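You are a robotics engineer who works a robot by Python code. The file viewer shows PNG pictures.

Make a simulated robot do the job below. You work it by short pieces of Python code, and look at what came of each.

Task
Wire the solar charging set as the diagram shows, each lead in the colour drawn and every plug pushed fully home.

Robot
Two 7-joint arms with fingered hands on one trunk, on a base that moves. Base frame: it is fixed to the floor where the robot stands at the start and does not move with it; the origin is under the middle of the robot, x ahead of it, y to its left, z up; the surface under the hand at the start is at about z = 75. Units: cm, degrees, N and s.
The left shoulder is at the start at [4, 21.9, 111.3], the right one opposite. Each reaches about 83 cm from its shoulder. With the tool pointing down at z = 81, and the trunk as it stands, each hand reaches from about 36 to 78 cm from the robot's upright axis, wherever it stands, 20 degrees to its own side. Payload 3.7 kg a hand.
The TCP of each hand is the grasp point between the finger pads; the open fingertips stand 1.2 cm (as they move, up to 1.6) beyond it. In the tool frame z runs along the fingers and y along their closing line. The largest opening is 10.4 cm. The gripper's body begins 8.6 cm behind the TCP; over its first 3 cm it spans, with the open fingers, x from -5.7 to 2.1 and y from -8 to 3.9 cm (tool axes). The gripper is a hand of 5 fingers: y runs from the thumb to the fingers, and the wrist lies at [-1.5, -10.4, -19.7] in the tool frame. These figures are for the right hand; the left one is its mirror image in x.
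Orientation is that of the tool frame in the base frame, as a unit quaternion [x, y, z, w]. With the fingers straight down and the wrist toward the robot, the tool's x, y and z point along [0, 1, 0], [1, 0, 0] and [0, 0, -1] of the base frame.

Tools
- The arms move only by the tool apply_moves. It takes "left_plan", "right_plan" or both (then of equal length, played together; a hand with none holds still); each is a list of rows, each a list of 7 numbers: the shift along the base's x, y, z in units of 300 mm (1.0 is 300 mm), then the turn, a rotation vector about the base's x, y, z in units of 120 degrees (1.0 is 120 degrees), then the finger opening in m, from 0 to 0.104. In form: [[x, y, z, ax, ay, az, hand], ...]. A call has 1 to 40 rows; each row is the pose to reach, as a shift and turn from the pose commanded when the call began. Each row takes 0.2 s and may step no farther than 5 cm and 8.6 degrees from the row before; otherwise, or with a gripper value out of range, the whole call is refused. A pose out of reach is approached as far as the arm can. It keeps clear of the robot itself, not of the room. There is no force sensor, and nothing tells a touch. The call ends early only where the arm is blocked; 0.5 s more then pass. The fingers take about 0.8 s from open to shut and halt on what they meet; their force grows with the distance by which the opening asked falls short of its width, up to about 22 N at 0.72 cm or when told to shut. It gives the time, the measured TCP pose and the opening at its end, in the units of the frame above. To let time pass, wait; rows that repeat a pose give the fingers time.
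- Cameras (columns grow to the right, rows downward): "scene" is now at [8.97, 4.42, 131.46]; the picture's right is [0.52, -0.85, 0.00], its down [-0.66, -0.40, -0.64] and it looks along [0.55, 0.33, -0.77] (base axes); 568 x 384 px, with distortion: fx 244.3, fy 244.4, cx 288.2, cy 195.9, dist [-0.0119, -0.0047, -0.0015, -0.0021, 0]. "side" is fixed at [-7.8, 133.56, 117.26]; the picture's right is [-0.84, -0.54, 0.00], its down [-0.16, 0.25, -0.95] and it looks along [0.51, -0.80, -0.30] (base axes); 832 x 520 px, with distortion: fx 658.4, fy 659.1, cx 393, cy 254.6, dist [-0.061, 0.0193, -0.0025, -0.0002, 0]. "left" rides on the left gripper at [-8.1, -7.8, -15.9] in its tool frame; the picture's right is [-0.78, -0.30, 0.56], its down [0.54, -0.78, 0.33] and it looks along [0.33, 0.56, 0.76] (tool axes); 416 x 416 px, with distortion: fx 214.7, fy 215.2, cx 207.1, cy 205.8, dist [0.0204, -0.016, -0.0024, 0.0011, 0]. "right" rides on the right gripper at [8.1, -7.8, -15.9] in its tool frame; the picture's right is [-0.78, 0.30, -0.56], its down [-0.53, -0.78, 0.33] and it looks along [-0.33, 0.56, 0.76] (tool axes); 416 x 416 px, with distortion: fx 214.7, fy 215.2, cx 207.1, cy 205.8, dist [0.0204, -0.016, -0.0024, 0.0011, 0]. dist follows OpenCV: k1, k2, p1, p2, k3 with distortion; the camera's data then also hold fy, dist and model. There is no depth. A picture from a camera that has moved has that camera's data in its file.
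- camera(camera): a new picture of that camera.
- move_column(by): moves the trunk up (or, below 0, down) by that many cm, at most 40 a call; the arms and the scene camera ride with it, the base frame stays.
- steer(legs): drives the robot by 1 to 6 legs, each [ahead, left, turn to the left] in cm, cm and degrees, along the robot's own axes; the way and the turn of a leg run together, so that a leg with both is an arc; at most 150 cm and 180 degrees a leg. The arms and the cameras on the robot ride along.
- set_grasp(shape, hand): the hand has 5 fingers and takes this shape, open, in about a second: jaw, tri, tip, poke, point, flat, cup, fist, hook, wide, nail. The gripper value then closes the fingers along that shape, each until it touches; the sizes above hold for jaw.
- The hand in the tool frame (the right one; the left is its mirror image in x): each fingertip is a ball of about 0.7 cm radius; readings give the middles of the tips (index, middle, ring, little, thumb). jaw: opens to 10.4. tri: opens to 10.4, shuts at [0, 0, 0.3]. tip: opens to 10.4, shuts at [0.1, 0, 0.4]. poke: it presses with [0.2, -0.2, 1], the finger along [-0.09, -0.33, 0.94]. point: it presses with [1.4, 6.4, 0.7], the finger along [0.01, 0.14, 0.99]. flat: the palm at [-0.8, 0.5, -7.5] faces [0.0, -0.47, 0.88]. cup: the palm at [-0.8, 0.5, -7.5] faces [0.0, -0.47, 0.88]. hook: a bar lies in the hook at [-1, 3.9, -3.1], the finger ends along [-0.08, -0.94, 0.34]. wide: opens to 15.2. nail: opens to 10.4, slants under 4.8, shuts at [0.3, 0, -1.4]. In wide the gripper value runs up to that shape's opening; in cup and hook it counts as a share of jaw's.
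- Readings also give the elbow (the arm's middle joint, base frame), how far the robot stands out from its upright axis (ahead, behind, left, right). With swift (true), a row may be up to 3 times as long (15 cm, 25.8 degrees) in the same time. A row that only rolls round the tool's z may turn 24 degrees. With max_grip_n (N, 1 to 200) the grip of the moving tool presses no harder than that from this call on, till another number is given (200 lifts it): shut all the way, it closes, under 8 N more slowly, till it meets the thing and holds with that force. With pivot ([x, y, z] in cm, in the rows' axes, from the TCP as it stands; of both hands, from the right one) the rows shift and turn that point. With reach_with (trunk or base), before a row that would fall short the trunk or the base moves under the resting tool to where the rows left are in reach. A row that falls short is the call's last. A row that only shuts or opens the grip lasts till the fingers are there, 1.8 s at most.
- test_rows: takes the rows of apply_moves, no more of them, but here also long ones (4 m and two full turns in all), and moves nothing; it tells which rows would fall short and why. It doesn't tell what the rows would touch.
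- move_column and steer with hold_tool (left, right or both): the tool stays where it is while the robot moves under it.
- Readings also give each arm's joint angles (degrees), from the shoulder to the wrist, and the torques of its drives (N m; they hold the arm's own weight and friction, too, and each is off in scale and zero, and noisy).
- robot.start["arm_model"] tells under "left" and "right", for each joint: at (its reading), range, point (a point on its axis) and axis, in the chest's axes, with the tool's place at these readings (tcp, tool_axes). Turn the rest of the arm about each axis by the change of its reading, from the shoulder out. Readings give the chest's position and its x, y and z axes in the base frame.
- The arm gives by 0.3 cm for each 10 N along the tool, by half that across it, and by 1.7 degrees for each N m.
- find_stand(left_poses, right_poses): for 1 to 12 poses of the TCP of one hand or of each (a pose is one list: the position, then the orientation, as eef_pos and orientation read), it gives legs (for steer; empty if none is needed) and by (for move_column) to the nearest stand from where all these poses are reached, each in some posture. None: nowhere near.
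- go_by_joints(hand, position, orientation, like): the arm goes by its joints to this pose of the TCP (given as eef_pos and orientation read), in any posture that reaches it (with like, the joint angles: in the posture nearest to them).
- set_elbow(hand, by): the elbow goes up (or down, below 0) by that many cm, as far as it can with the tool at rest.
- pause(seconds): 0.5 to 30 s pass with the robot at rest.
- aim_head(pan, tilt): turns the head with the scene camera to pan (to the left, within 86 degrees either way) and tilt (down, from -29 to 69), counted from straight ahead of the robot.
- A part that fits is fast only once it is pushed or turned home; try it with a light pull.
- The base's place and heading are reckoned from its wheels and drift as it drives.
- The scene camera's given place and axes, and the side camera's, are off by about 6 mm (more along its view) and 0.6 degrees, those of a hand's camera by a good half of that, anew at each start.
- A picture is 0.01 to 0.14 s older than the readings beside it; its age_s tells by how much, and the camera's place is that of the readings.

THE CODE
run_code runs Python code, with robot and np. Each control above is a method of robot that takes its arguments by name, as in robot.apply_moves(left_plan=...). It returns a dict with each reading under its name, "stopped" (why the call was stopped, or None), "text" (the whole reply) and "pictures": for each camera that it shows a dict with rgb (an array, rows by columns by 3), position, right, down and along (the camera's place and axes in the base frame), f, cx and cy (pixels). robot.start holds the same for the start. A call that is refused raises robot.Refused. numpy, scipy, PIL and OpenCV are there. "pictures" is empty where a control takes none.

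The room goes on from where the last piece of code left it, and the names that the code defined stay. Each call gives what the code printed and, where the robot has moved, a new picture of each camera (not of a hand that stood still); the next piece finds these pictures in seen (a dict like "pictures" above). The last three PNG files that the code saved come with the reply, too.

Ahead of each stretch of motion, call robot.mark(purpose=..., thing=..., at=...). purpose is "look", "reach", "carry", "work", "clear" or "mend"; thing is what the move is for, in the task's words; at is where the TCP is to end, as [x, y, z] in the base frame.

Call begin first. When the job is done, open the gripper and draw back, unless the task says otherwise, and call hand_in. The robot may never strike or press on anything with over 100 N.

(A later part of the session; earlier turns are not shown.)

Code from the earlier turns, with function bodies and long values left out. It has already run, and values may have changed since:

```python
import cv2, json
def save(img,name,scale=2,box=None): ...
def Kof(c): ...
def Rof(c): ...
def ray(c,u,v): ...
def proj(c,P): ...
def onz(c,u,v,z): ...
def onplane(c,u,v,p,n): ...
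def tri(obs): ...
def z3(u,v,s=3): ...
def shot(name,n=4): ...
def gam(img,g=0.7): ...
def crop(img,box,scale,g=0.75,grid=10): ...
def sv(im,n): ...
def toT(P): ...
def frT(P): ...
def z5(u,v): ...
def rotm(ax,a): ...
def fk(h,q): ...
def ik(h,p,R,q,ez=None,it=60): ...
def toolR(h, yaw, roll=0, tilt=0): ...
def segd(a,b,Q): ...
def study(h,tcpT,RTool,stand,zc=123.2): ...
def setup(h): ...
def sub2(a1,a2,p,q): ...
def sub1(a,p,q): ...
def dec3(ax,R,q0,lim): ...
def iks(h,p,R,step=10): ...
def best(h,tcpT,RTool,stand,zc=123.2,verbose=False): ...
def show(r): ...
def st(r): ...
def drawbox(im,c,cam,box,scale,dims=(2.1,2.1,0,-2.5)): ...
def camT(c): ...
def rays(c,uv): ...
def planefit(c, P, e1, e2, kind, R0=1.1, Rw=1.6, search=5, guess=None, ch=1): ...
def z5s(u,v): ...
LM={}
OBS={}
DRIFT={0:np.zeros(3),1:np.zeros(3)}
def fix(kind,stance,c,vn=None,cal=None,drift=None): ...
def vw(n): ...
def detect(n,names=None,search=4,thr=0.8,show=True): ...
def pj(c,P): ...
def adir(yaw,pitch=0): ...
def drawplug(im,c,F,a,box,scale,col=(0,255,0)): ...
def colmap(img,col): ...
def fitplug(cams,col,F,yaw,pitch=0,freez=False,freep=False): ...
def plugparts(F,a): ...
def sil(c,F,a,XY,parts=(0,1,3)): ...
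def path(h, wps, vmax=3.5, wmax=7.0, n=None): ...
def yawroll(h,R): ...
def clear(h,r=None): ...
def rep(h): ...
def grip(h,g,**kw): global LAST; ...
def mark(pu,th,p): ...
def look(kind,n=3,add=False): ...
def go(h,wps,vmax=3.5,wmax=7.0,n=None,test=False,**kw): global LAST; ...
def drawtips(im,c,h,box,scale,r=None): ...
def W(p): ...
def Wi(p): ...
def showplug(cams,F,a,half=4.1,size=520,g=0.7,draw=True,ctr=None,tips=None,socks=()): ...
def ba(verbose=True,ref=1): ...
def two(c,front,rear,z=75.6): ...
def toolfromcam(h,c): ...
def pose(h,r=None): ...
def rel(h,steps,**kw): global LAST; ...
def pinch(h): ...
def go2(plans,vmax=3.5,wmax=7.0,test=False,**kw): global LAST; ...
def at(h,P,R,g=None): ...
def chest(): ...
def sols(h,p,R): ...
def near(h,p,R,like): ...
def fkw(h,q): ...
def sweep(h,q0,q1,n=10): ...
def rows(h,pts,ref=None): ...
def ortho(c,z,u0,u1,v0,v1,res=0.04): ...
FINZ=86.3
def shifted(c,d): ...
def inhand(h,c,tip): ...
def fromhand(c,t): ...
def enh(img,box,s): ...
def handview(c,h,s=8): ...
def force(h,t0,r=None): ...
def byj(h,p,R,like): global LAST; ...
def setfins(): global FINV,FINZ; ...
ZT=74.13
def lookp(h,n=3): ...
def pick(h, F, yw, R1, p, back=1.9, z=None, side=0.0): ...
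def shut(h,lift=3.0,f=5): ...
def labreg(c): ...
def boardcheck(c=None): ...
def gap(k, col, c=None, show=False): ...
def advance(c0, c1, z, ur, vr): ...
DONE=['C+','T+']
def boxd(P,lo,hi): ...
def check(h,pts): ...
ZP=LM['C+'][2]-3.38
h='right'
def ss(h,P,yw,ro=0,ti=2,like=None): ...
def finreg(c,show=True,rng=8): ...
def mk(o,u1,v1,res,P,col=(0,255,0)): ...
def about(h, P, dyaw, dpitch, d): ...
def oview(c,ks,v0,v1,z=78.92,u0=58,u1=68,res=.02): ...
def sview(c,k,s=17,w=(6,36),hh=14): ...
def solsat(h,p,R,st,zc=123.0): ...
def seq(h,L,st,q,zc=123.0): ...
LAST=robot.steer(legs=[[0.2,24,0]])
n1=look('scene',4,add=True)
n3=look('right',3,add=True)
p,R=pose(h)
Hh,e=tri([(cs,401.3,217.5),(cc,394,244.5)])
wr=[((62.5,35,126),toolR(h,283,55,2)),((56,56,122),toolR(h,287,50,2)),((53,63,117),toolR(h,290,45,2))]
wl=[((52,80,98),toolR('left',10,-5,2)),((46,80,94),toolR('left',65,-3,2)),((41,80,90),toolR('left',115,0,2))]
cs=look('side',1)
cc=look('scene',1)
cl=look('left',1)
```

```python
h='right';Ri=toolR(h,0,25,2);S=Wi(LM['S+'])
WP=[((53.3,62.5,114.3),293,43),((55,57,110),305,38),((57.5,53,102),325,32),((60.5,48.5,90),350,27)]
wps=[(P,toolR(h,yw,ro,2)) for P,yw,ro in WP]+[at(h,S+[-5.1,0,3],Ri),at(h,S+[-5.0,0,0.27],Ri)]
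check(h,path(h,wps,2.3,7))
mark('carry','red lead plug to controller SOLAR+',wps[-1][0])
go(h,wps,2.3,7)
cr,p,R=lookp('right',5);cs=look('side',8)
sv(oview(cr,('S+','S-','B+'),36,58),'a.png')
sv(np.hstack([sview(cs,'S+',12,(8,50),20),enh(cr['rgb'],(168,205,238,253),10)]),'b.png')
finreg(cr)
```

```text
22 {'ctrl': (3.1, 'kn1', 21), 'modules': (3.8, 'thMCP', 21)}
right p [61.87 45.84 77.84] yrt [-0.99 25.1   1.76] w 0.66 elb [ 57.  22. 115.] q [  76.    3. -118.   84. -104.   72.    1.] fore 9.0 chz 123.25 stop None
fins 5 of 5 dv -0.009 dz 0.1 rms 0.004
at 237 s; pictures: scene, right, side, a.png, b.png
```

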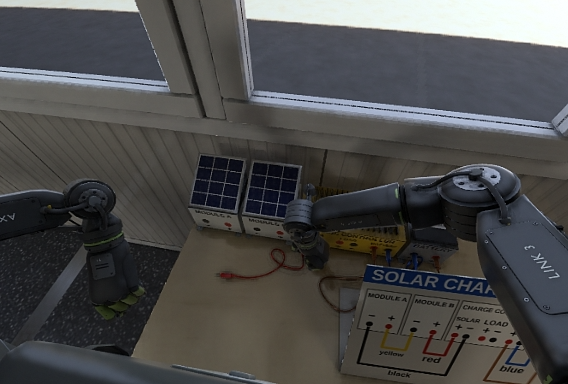

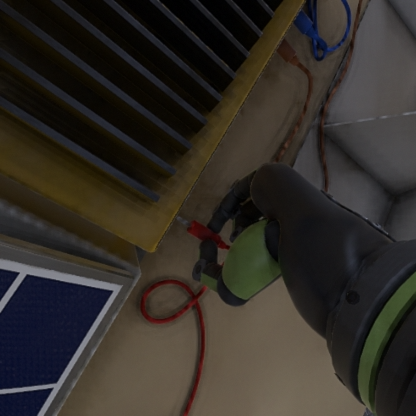

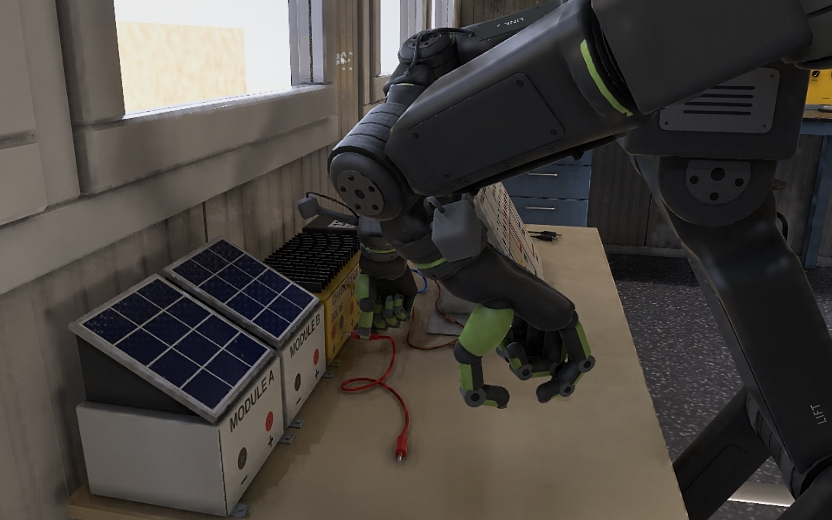

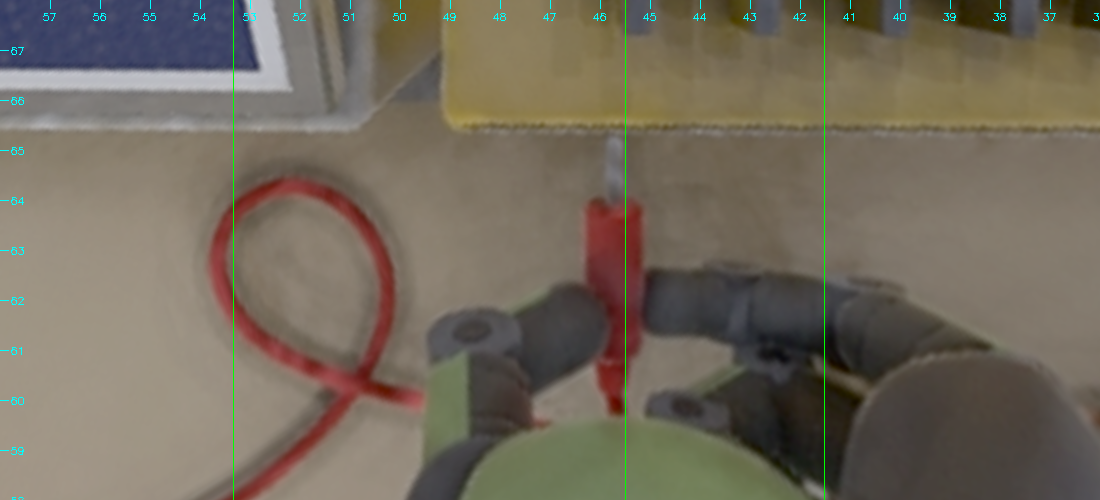

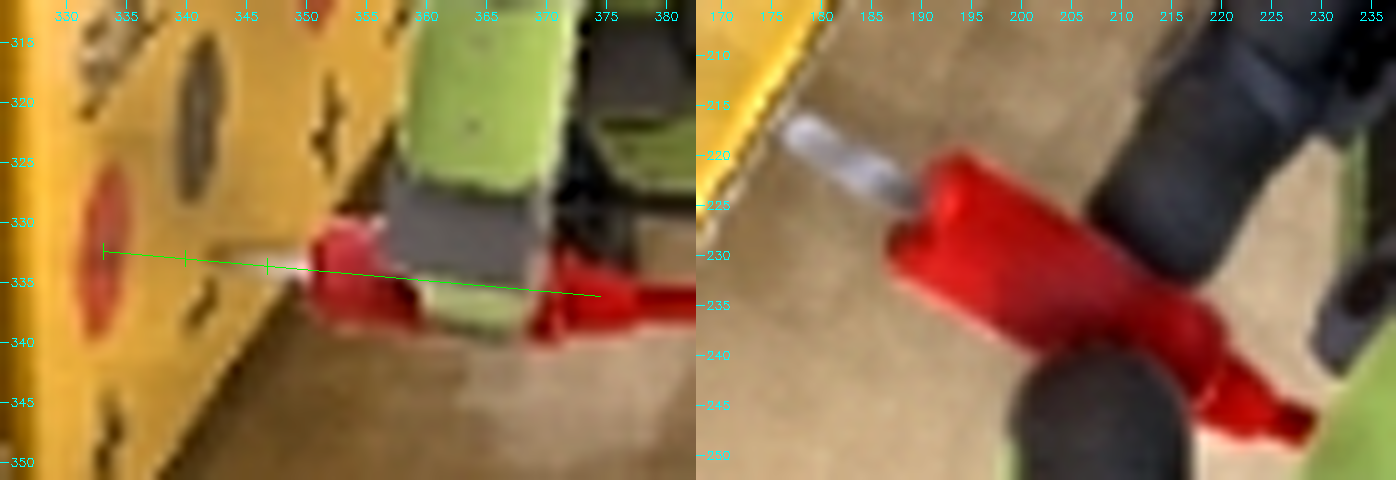

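```python
mark('work','red plug into controller SOLAR+',p+[2.5,-.2,0])
rel(h,[(0.35,-.21,-.04),(0.7,-.21,-.04)]);T0=np.array(LAST['right_joint torques'])
c1=look(h,4);s1=look('side',6);c1=shifted(c1,finreg(c1))
dv=LM['S+'][1]-onz(c1,190.3,225.2,78.92)[1];print('dv',dv)
if abs(dv)<0.13:
    rel(h,[(0.3,dv*.6,0),(0.65,dv*.6,0),(1.0,dv*.6,0)]);print('F',force(h,T0))
c2=look(h,4);s2=look('side',6)
sv(np.hstack([sview(s,'S+',12,(8,50),20) for s in (s1,s2)]),'a.png')
sv(np.hstack([handview(c,h) for c in (c1,c2)]),'b.png')
```

```text
right p [62.6  45.49 77.8 ] yrt [-0.91 25.1   1.8 ] w 0.66 elb [ 57.  22. 115.] q [  76.    3. -118.   83. -104.   72.   -1.] fore 9.2 chz 123.25 stop None
   tips [0.44, 0.87, -1.43] [0.22, -1.31, -1.47] tq [12.6, -0.29, 6.49, 1.03, 0.02, 0.34, -0.29] t 237.3
fins 5 of 5 dv 0.035 dz 0.119 rms 0.004
dv 0.09426312587787322
right p [63.4  45.74 77.91] yrt [-0.99 24.98  1.71] w 0.66 elb [ 57.  21. 115.] q [  76.    3. -118.   81. -103.   72.   -3.] fore 9.6 chz 123.25 stop None
   tips [0.44, 0.87, -1.43] [0.22, -1.31, -1.47] tq [13.58, -0.64, 6.77, 0.38, -0.46, 0.37, -0.14] t 238.2
F [1.9  0.32 0.67]
at 238 s; pictures: scene, right, side, a.png, b.png
```

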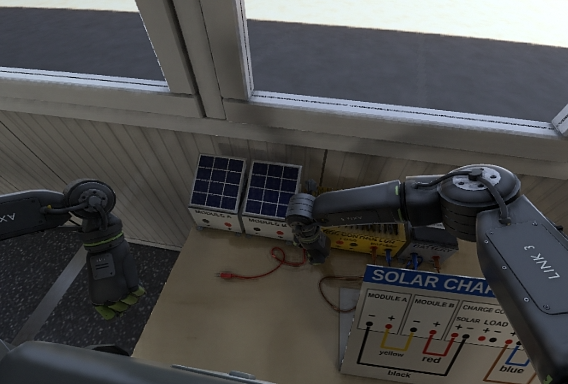

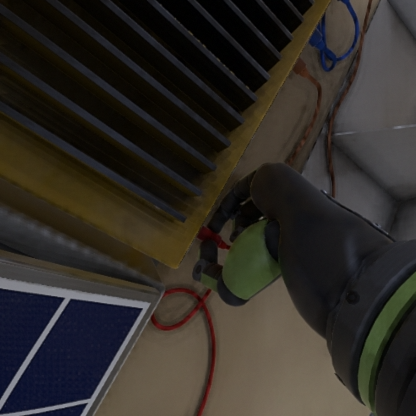

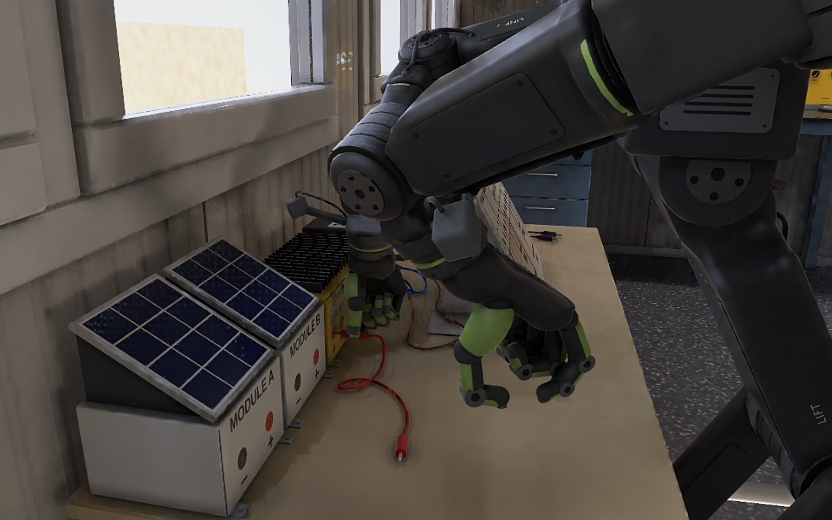

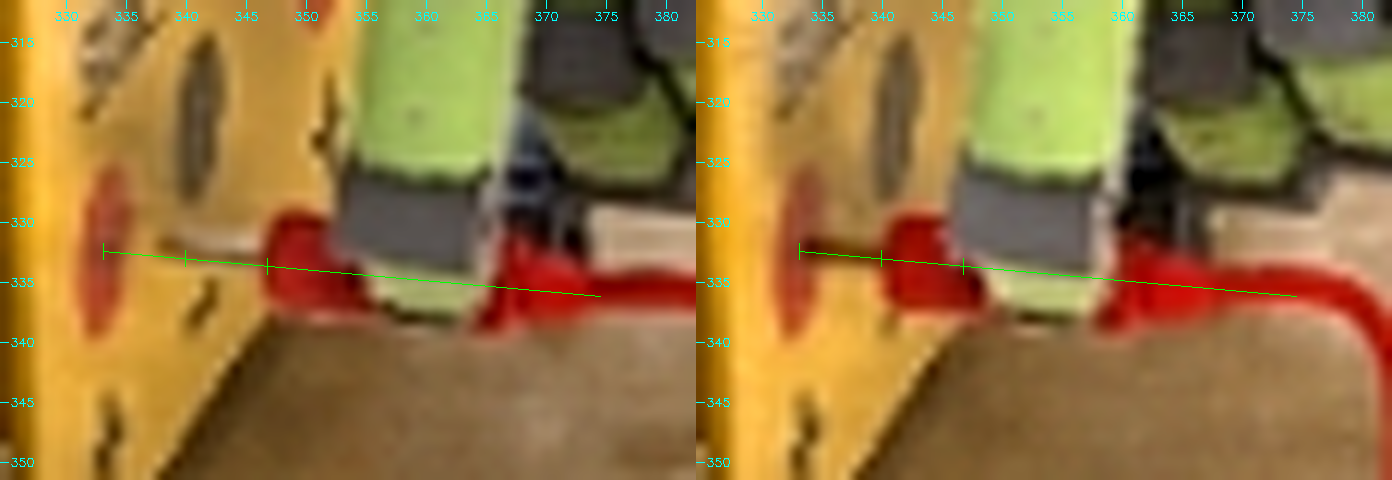

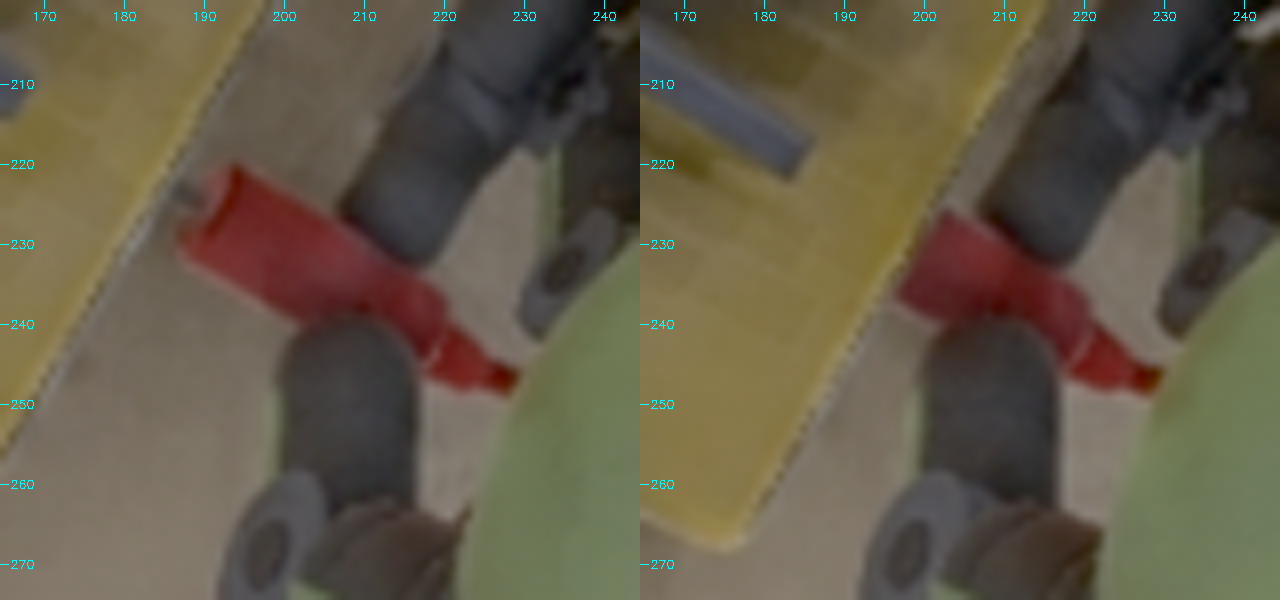

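```python
rel(h,[(0.45,0,0),(0.9,0,0)]);F=force(h,T0);print('F',F)
c5=look(h,3);s5=look('side',6);adv=advance(c2,c5,FINZ,(67.5,72),(42,48));print('adv',adv)
if adv>0.35 and F[0]<10:
    rel(h,[(-0.4,0,0),(-0.4,0,0,2.0),(-1.2,0,-.04,2.0),(-1.85,0,-.08,2.0)],max_grip_n=5)
c6=look(h,3);s6=look('side',6)
sv(np.hstack([sview(s,'S+',12,(8,50),20) for s in (s5,s6)]),'a.png')
sv(np.hstack([handview(c,h) for c in (c5,c6)]),'b.png')
```

```text
right p [64.02 45.82 77.84] yrt [-0.87 25.05  1.65] w 0.66 elb [ 57.  22. 115.] q [  76.    3. -118.   79. -103.   72.   -4.] fore 9.9 chz 123.29 stop None
   tips [0.44, 0.87, -1.43] [0.17, -1.36, -1.45] tq [15.52, 0.57, 6.92, -1.69, -1.5, 0.08, -0.12] t 239.0
F [ 7.69  0.93 -1.1 ]
adv 0.006
at 239 s; pictures: scene, right, side, a.png, b.png
```

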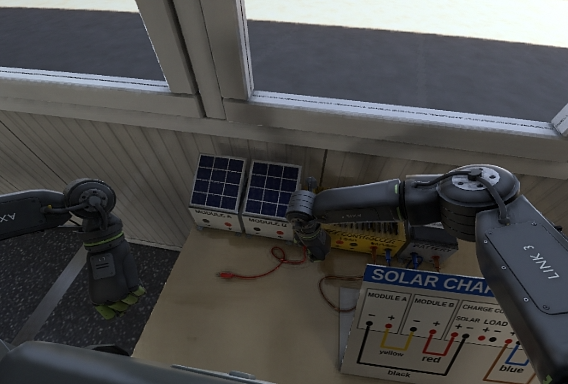

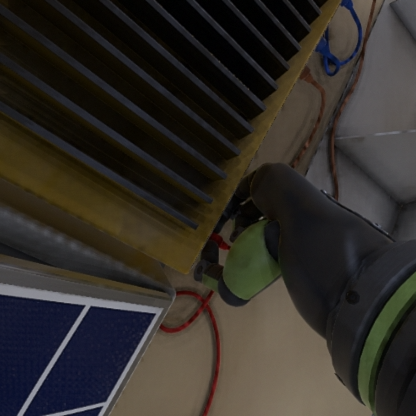

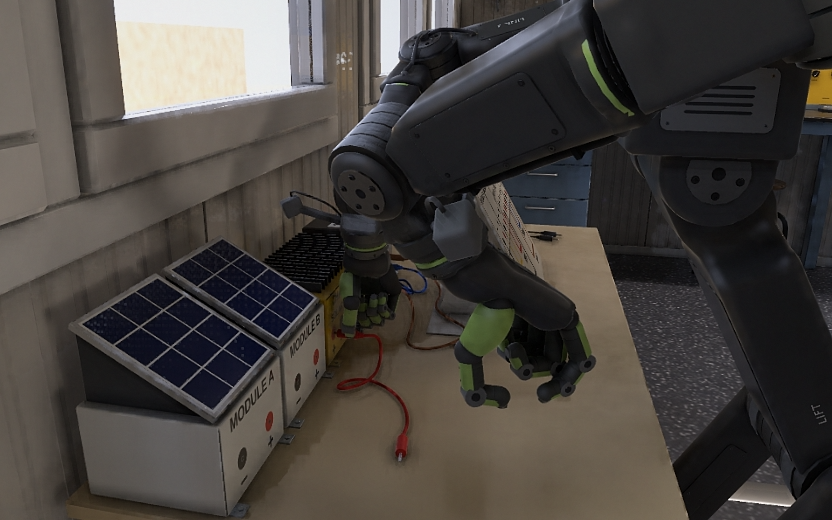

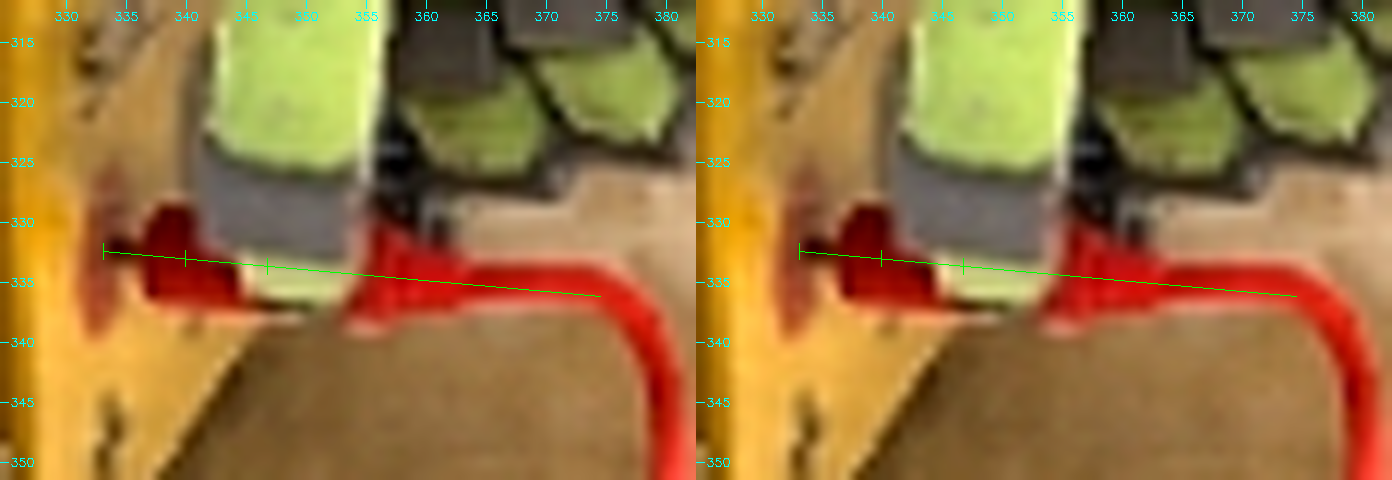

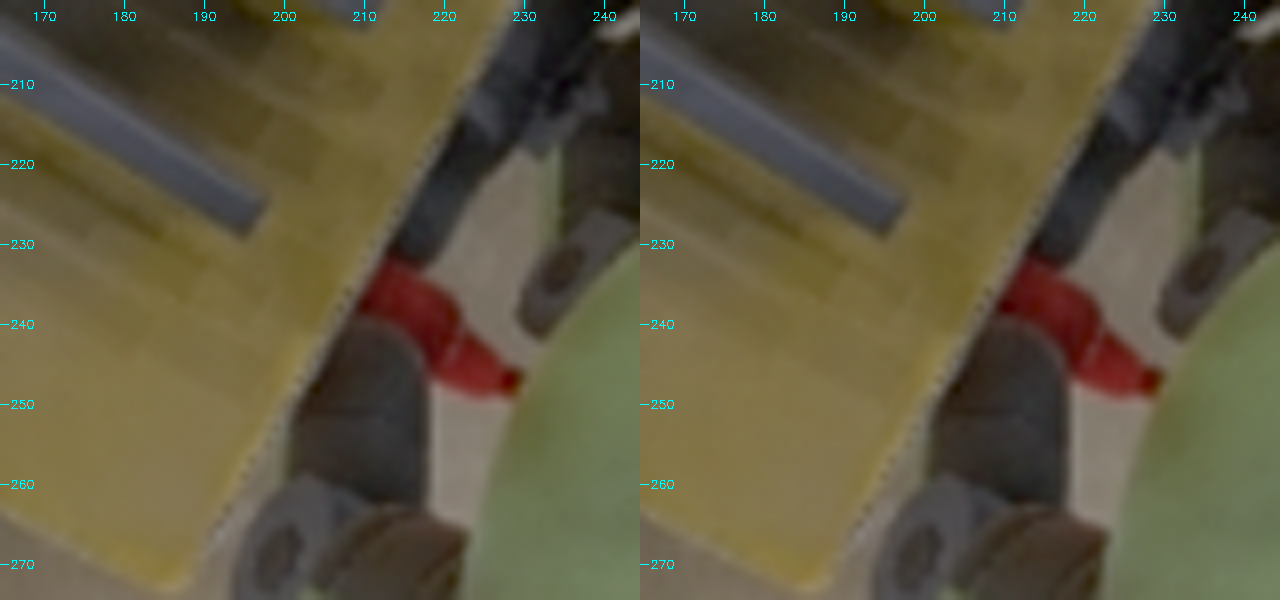

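```python
rel(h,[(-0.4,0,0),(-0.4,0,0,2.0),(-1.2,0.02,-.04,2.0),(-1.85,0.04,-.08,2.0)],max_grip_n=5)
c6=look(h,3);s6=look('side',6)
rel(h,[(0,0,0,0.0)],max_grip_n=22);c7=look(h,3)
rel(h,[(0.5,0,0),(1.0,0,0),(1.4,0,0),(1.75,0,0)]);print('F',force(h,T0))
c8=look(h,3);s8=look('side',8)
sv(np.hstack([sview(s,'S+',12,(8,50),20) for s in (s6,s8)]),'a.png')
sv(np.hstack([handview(c,h,6) for c in (c6,c7,c8)]),'b.png')
```

```text
right p [62.69 45.67 77.98] yrt [-0.89 25.06  1.85] w 2.09 elb [ 57.  21. 115.] q [  76.    3. -118.   83. -104.   72.   -1.] fore 9.3 chz 123.24 stop None
   tips [0.36, 1.83, -1.42] [0.27, -1.78, -1.45] tq [12.77, -0.05, 6.88, 0.57, 0.04, 0.36, -0.23] t 240.7
right p [62.53 45.77 77.88] yrt [-0.98 25.05  1.8 ] w 0.53 elb [ 57.  22. 115.] q [  76.    3. -118.   83. -104.   72.   -1.] fore 9.2 chz 123.24 stop None
   tips [0.47, 0.66, -1.32] [0.33, -1.37, -1.63] tq [13.82, -0.73, 7.46, 0.44, -0.53, 0.28, -0.13] t 242.0
right p [63.26 45.89 77.83] yrt [-0.91 25.09  1.35] w 0.01 elb [ 57.  22. 115.] q [  76.    2. -118.   80. -103.   72.   -4.] fore 9.5 chz 123.19 stop None
   tips [0.41, 0.48, -1.34] [0.18, -0.88, -1.66] tq [21.59, 2.66, 8.93, -6.62, -4.38, -0.79, 0.35] t 243.4
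F [22.61  4.05 -2.2 ]
at 243 s; pictures: scene, right, side, a.png, b.png
```

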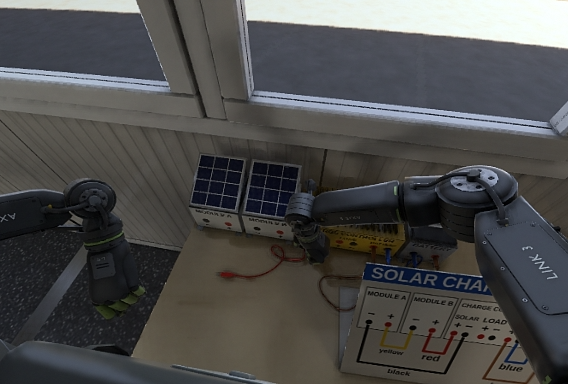

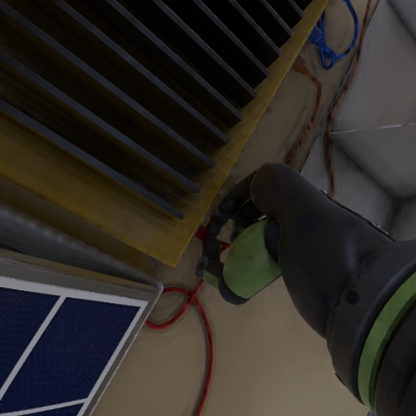

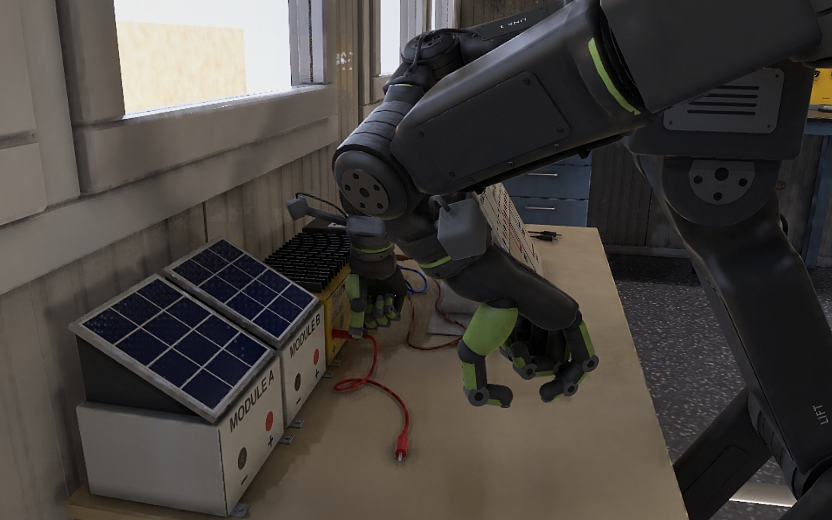

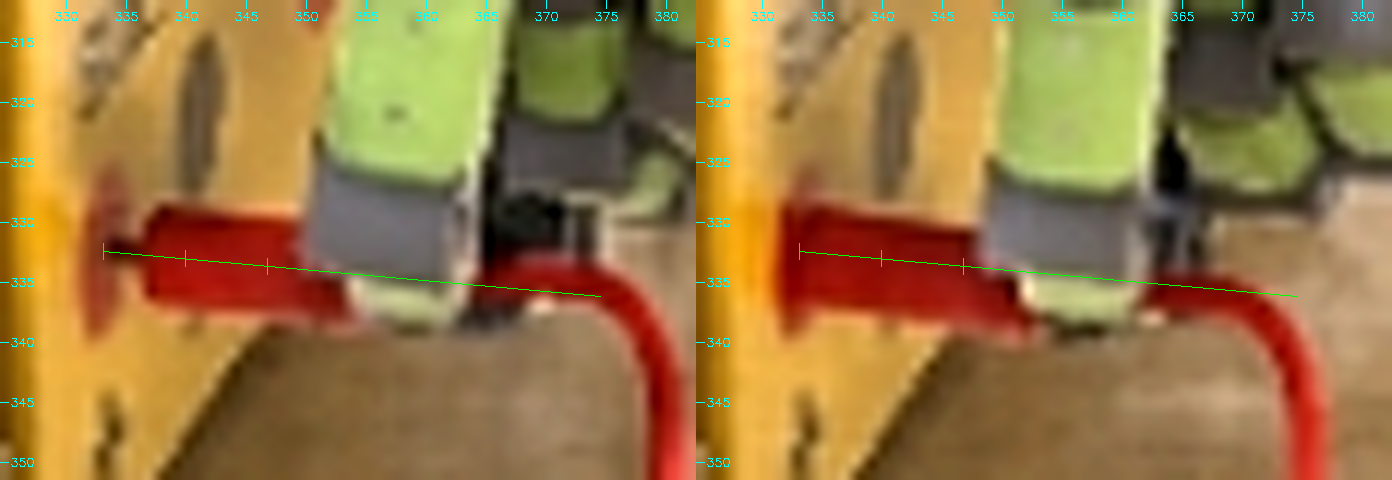

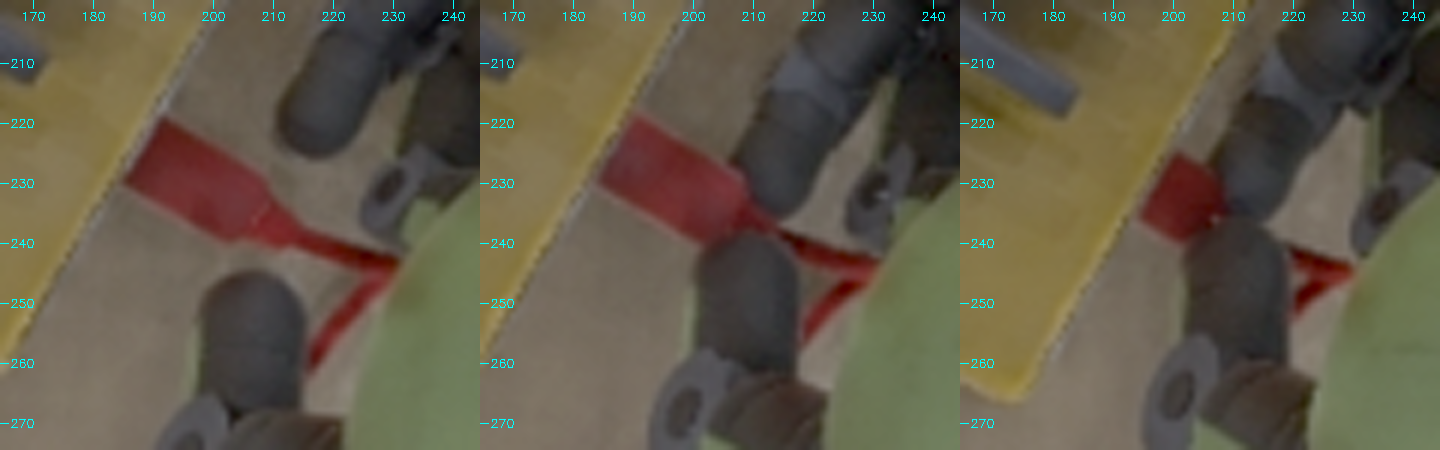

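```python
rel(h,[(-0.7,0,0),(-1.1,0,0),(-1.4,0,0)]);print('F',force(h,T0))
s9=look('side',8)
p,R=pose(h)
mark('clear','red plug in controller SOLAR+',p-R[:,2]*5)
rel(h,[(0,0,0,2.0)],max_grip_n=5)
s10=look('side',8);cc=look('scene',6);cl=look('left',4)
DONE.append('S+')
F,yw,L=two(s10,(400,456),(404,437),ZP);print(F,yw,L)
F,yw,pt,sc=fitplug([s10,cc],'red',F,yw,0);print(F,yw,sc)
sv(np.hstack([sview(s,'S+',12,(8,50),20) for s in (s9,s10)]),'a.png')
sv(showplug([s10,cc,cl],F,adir(yw)),'b.png')
```

```text
right p [63.05 45.69 77.85] yrt [-1.04 25.05  1.8 ] w 0.01 elb [ 57.  21. 115.] q [  76.    3. -118.   82. -104.   72.   -2.] fore 9.4 chz 123.28 stop None
   tips [0.4, 0.34, -1.26] [0.23, -0.96, -1.5] tq [11.56, -1.08, 5.87, 2.09, 0.41, 0.06, -0.31] t 245.0
F [-2.03  0.97 -1.25]
right p [62.98 45.77 77.81] yrt [-0.98 24.95  1.8 ] w 2.07 elb [ 57.  21. 115.] q [  76.    3. -118.   82. -104.   72.   -2.] fore 9.4 chz 123.23 stop None
   tips [0.27, 1.82, -1.39] [0.31, -1.73, -1.55] tq [12.89, -0.14, 6.49, 0.52, 0.02, 0.5, -0.28] t 246.8
[52.87 67.88 75.53] 93.99994601253572 3.6950062536217665
[52.96 67.09 75.53] 94.39042129408531 0.8754338850778184
at 247 s; pictures: scene, right, side, a.png, b.png
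```

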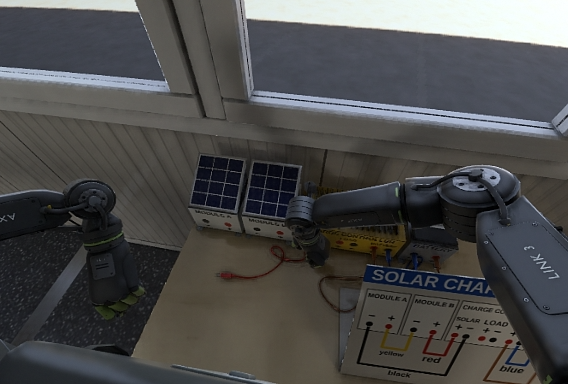

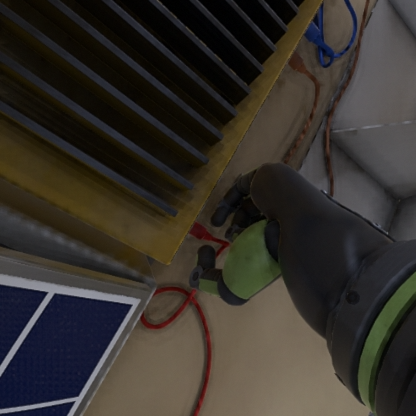

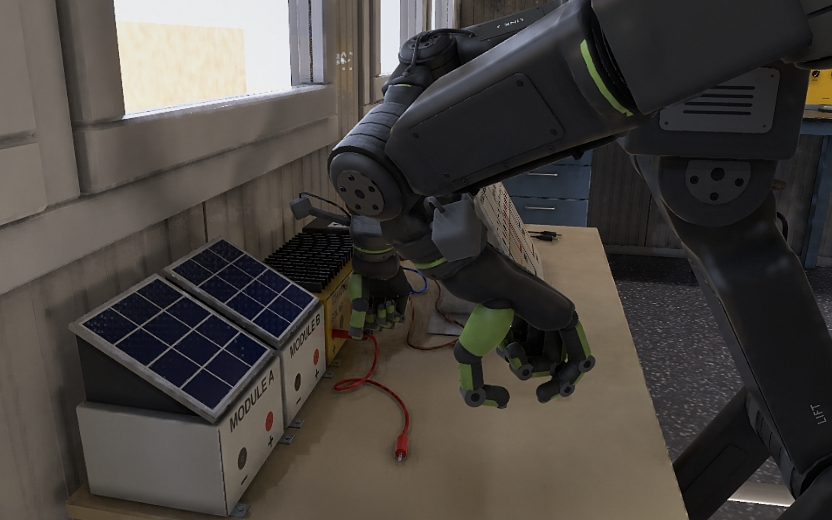

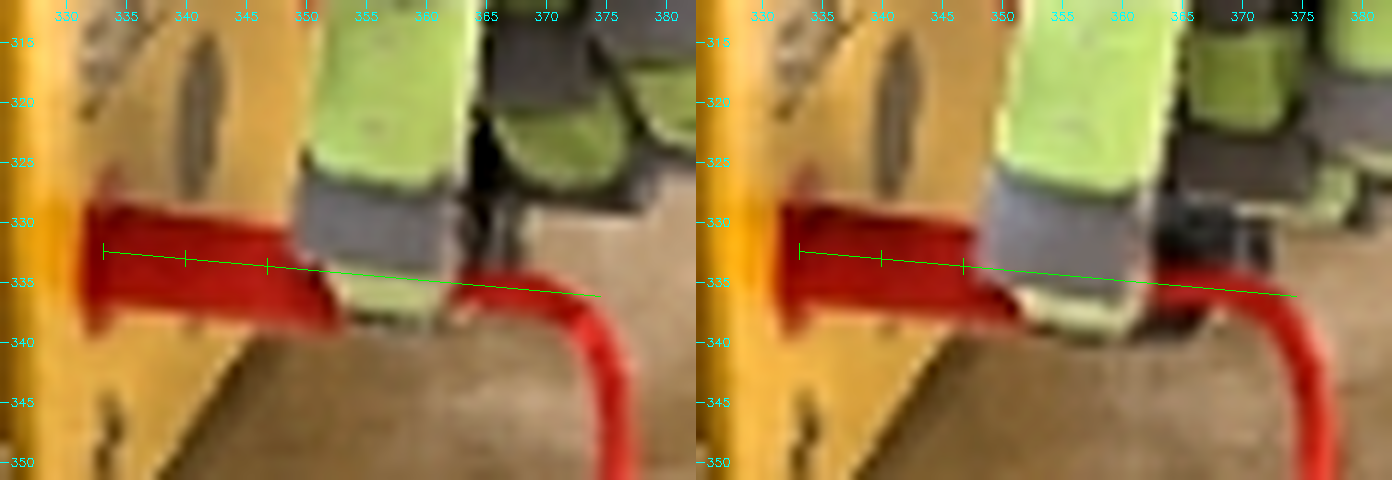

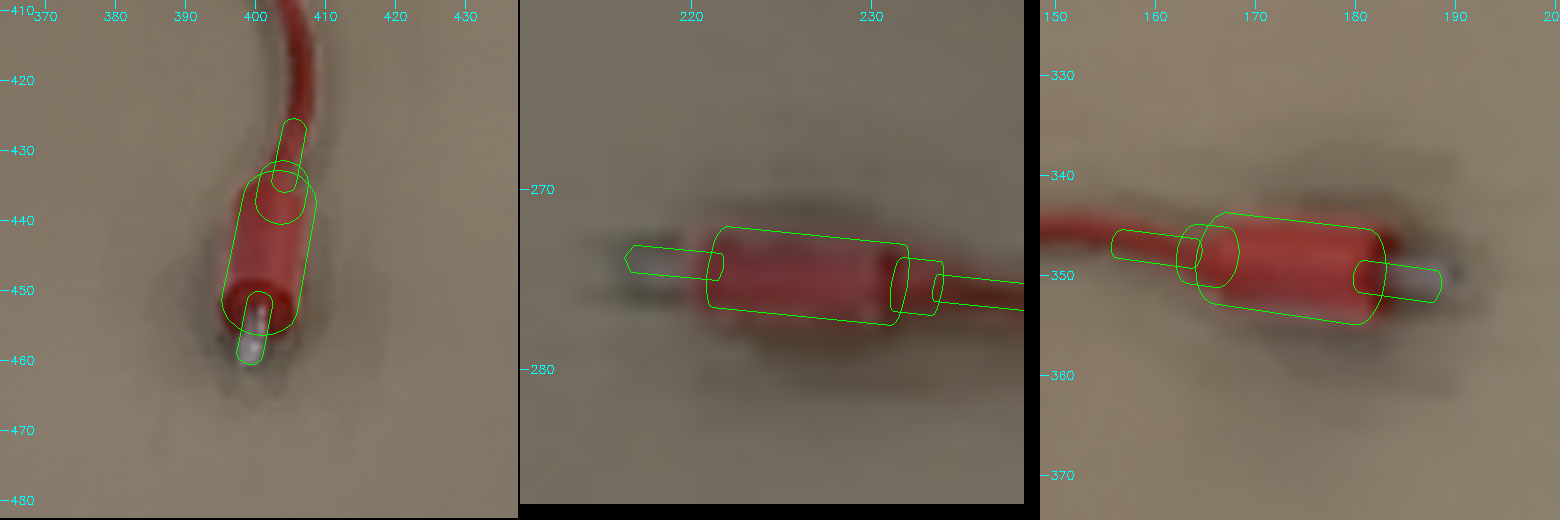

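```python
F=F+adir(yw)*0.2
R1=toolR('left',yw,0,2);tp=Wi(F-adir(yw)*1.9)-R1@np.array([-.28,0,-1.45]);tp[2]=ZT
wr=[(p-R[:,2]*4+[-.3,0,0],R),((61.5,42,92),toolR('right',-15,25,2)),((60,30,103),toolR('right',-55,25,2)),((57,16,108),toolR('right',-100,25,2))]
wl=[((47,72,86),toolR('left',103,0,2)),(tp+[0,0,5],R1)]
check('right',path('right',wr,3,7));check('left',path('left',wl+[(tp,R1)],3,7))
mark('reach','red lead free plug',tp+[0,0,5])
go2({'right':wr,'left':wl},3,7)
h='left';cl,p,R=lookp(h,5);cs=look('side',6)
F2,yw2,_,sc=fitplug([cl],'red',F,yw);print(F,yw,F2,yw2,sc)
sv(showplug([cl,cs],F2,adir(yw2),tips=h),'a.png')
```

```text
19 {'board': (1.3, 'kn4', 7), 'ctrl': (2.1, 'kn1', 0), 'modules': (3.4, 'thMCP', 0), 'S+': (2.3, 'thtip', 0)}
11 {'modules': (3.2, 'wrist', 10), 'mod2': (3.7, 'wrist', 10)}
right p [ 56.98  15.85 107.87] yrt [-100.54   25.16    1.67] w 2.07 elb [ 42.  -6. 129.] q [ 114.   63. -104.  123.  -66.   97.   70.] fore 28.2 chz 123.29 stop None
left p [53.34 64.91 79.18] yrt [94.43  0.31  2.55] w 2.35 elb [ 50.  84. 115.] q [  72.   40. -112.   93.  -75.   80.   54.] fore 32.0 chz 123.29 stop None
[52.94 67.29 75.53] 94.39042129408531 [52.96 67.61 75.53] 96.36200529245092 0.8872739841620102
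at 252 s; pictures: scene, right, left, side, a.png
```

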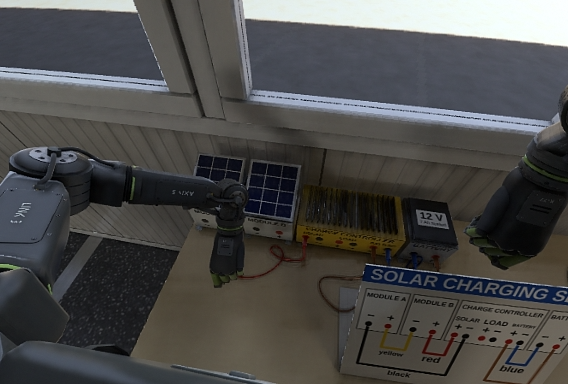

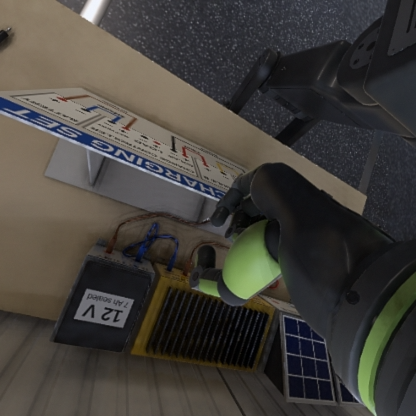

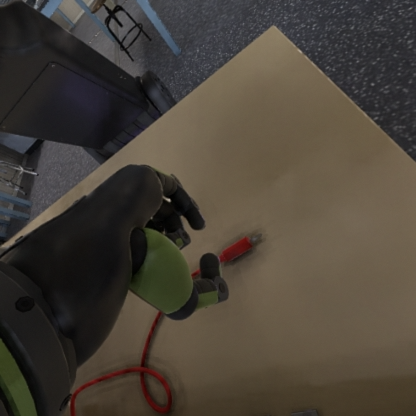

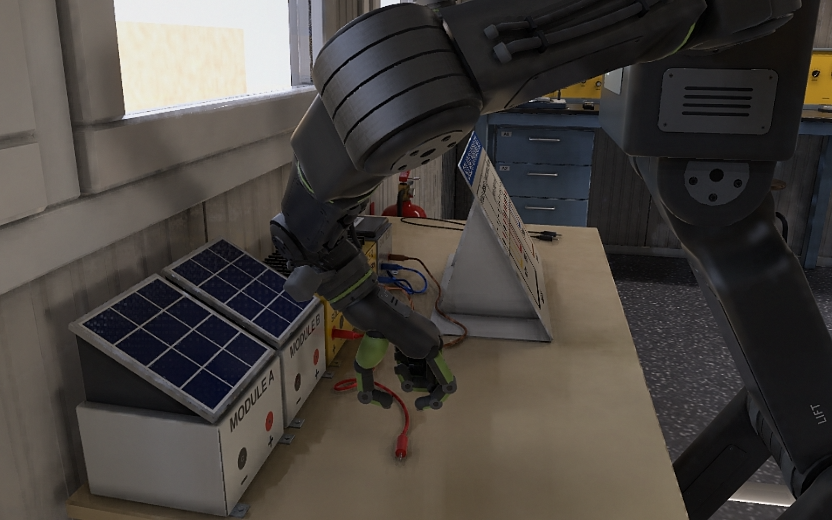

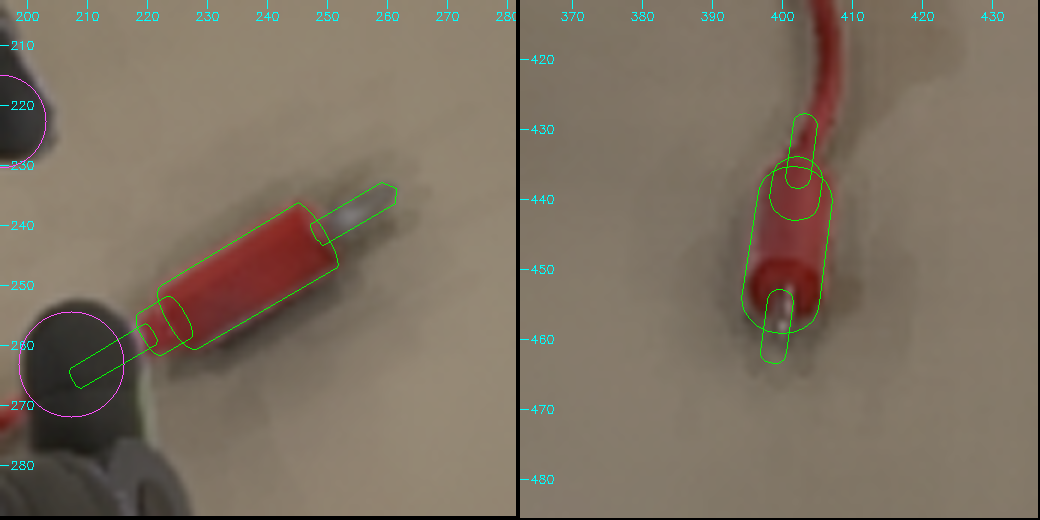

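```python
boardcheck(cs)
yw=95.7;Fm=(F*0.3+F2*0.7);R1=toolR(h,yw,0,2)
tp=Wi(Fm-adir(yw)*1.9)-R1@np.array([-.28,0,-1.45]);tp[2]=ZT
mark('reach','red lead free plug',tp)
go(h,[(tp+[0,0,3],R1),(tp+[0,0,1.3],R1,2.1)],1.5)
c1,p,R=lookp(h,4)
d=tp-p;print(d,pj(shifted(c1,[0,0,-1.1]),np.array([Fm,Fm+adir(yw)*1.5])),pj(c1,np.array([Fm,Fm+adir(yw)*1.5])))
sv(np.hstack([showplug([c1],Fm,adir(yw),tips=h,size=600),handview(c1,h)]),'b.png')
```

```text
board shift px [0.08 0.06]
left p [53.28 65.12 75.51] yrt [95.8  -0.05  1.56] w 2.17 elb [ 50.  83. 113.] q [  68.   38. -113.   88.  -76.   76.   51.] fore 33.2 chz 123.3 stop None
[ 0.08  0.07 -1.38] [[222.99 231.32]
 [238.44 222.03]] [[229.21 234.53]
 [244.09 225.77]]
at 253 s; pictures: scene, left, side, b.png
```

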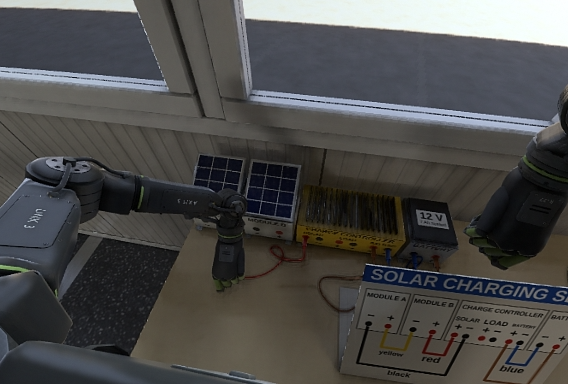

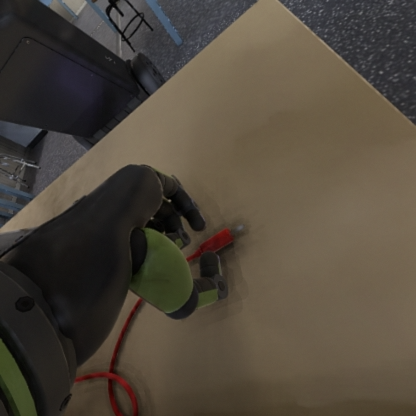

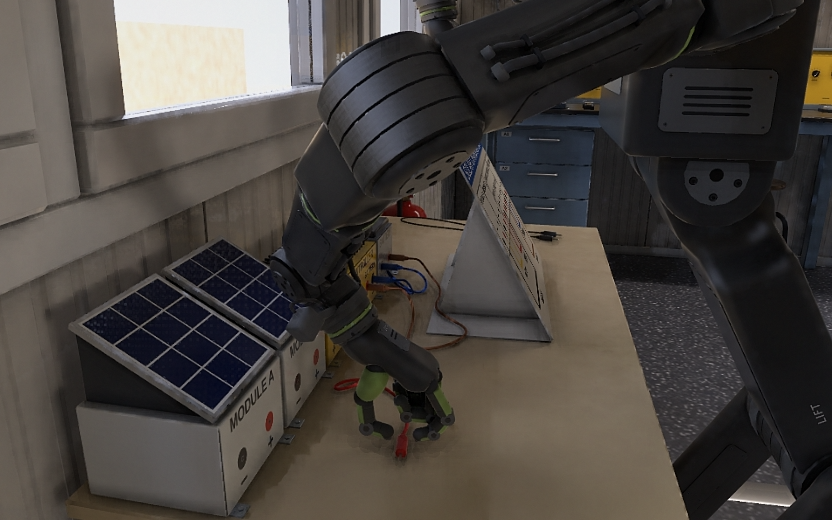

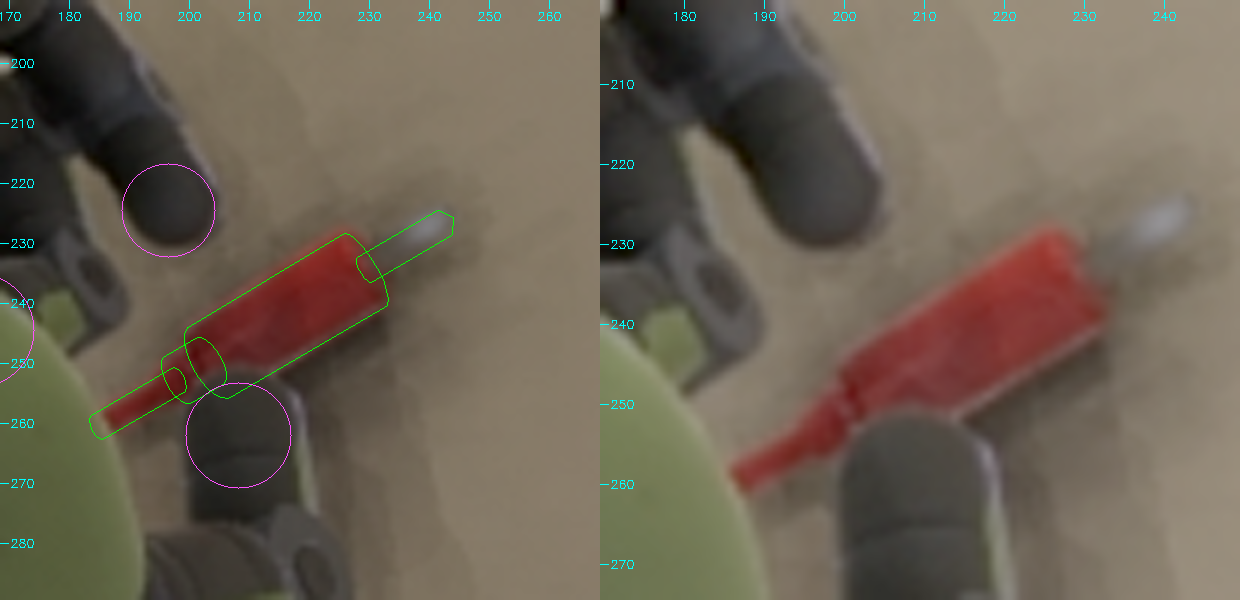

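```python
rel(h,[(.04,.04,-.8),(.06,.06,-1.36)]);c0=look(h)
mark('carry','red lead plug to Module B +',tp+[0,0,3])
c1=shut(h,3.0);c2=look(h)
sv(np.hstack([handview(c,h,6) for c in (c0,c1,c2)]),'a.png')
for ro in (0,-10,-20,-30):
    R=toolR(h,0,ro,2);w=at(h,Wi(LM['B+'])-[2.4,0,0],R);print(ro,end=' ');check(h,[w,at(h,Wi(LM['B+'])-[5,0,0],R)])
```

```text
left p [53.43 65.14 74.18] yrt [95.92 -0.09  1.57] w 2.22 elb [ 50.  83. 112.] q [  67.   37. -113.   85.  -76.   75.   50.] fore 33.6 chz 123.3 stop None
   tips [-0.27, 1.66, -1.38] [-0.25, -1.89, -1.45] tq [12.02, 3.61, 4.65, 1.5, 0.51, 0.05, -0.18] t 254.1
left p [53.36 65.12 74.23] yrt [95.93 -0.04  1.56] w 1.19 elb [ 50.  83. 112.] q [  67.   37. -113.   85.  -76.   75.   50.] fore 33.5 chz 123.18 stop None
   tips [-0.31, 1.15, -1.47] [-0.26, -1.42, -1.51] tq [11.7, 2.45, 4.33, 0.65, 0.1, -0.04, -0.17] t 254.8
left p [53.46 65.12 77.09] yrt [95.88 -0.15  1.67] w 0.8 elb [ 50.  84. 114.] q [  70.   39. -112.   90.  -75.   77.   52.] fore 33.0 chz 123.18 stop None
   tips [-0.43, 0.99, -1.36] [-0.33, -1.3, -1.52] tq [12.55, 2.22, 5.27, 1.18, 0.82, 0.37, -0.13] t 256.1
0 2 {'ctrl': (0.7, 'thMCP', 0), 'modules': (0.5, 'kn1', 0), 'S+': (2.1, 'thIP', 0)}
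-10 2 {'ctrl': (1.1, 'thMCP', 0), 'modules': (0.5, 'kn1', 0), 'mod2': (3.1, 'cam', 0), 'S+': (2.5, 'thIP', 0)}
-20 2 {'ctrl': (1.7, 'thMCP', 0), 'modules': (0.5, 'kn1', 0), 'mod2': (3.3, 'cam', 0), 'S+': (3.0, 'thIP', 0)}
-30 2 {'ctrl': (2.1, 'thIP', 0), 'modules': (0.5, 'kn1', 0), 'mod2': (3.5, 'cam', 0), 'S+': (3.7, 'thIP', 0)}
at 256 s; pictures: scene, left, side, a.png
```

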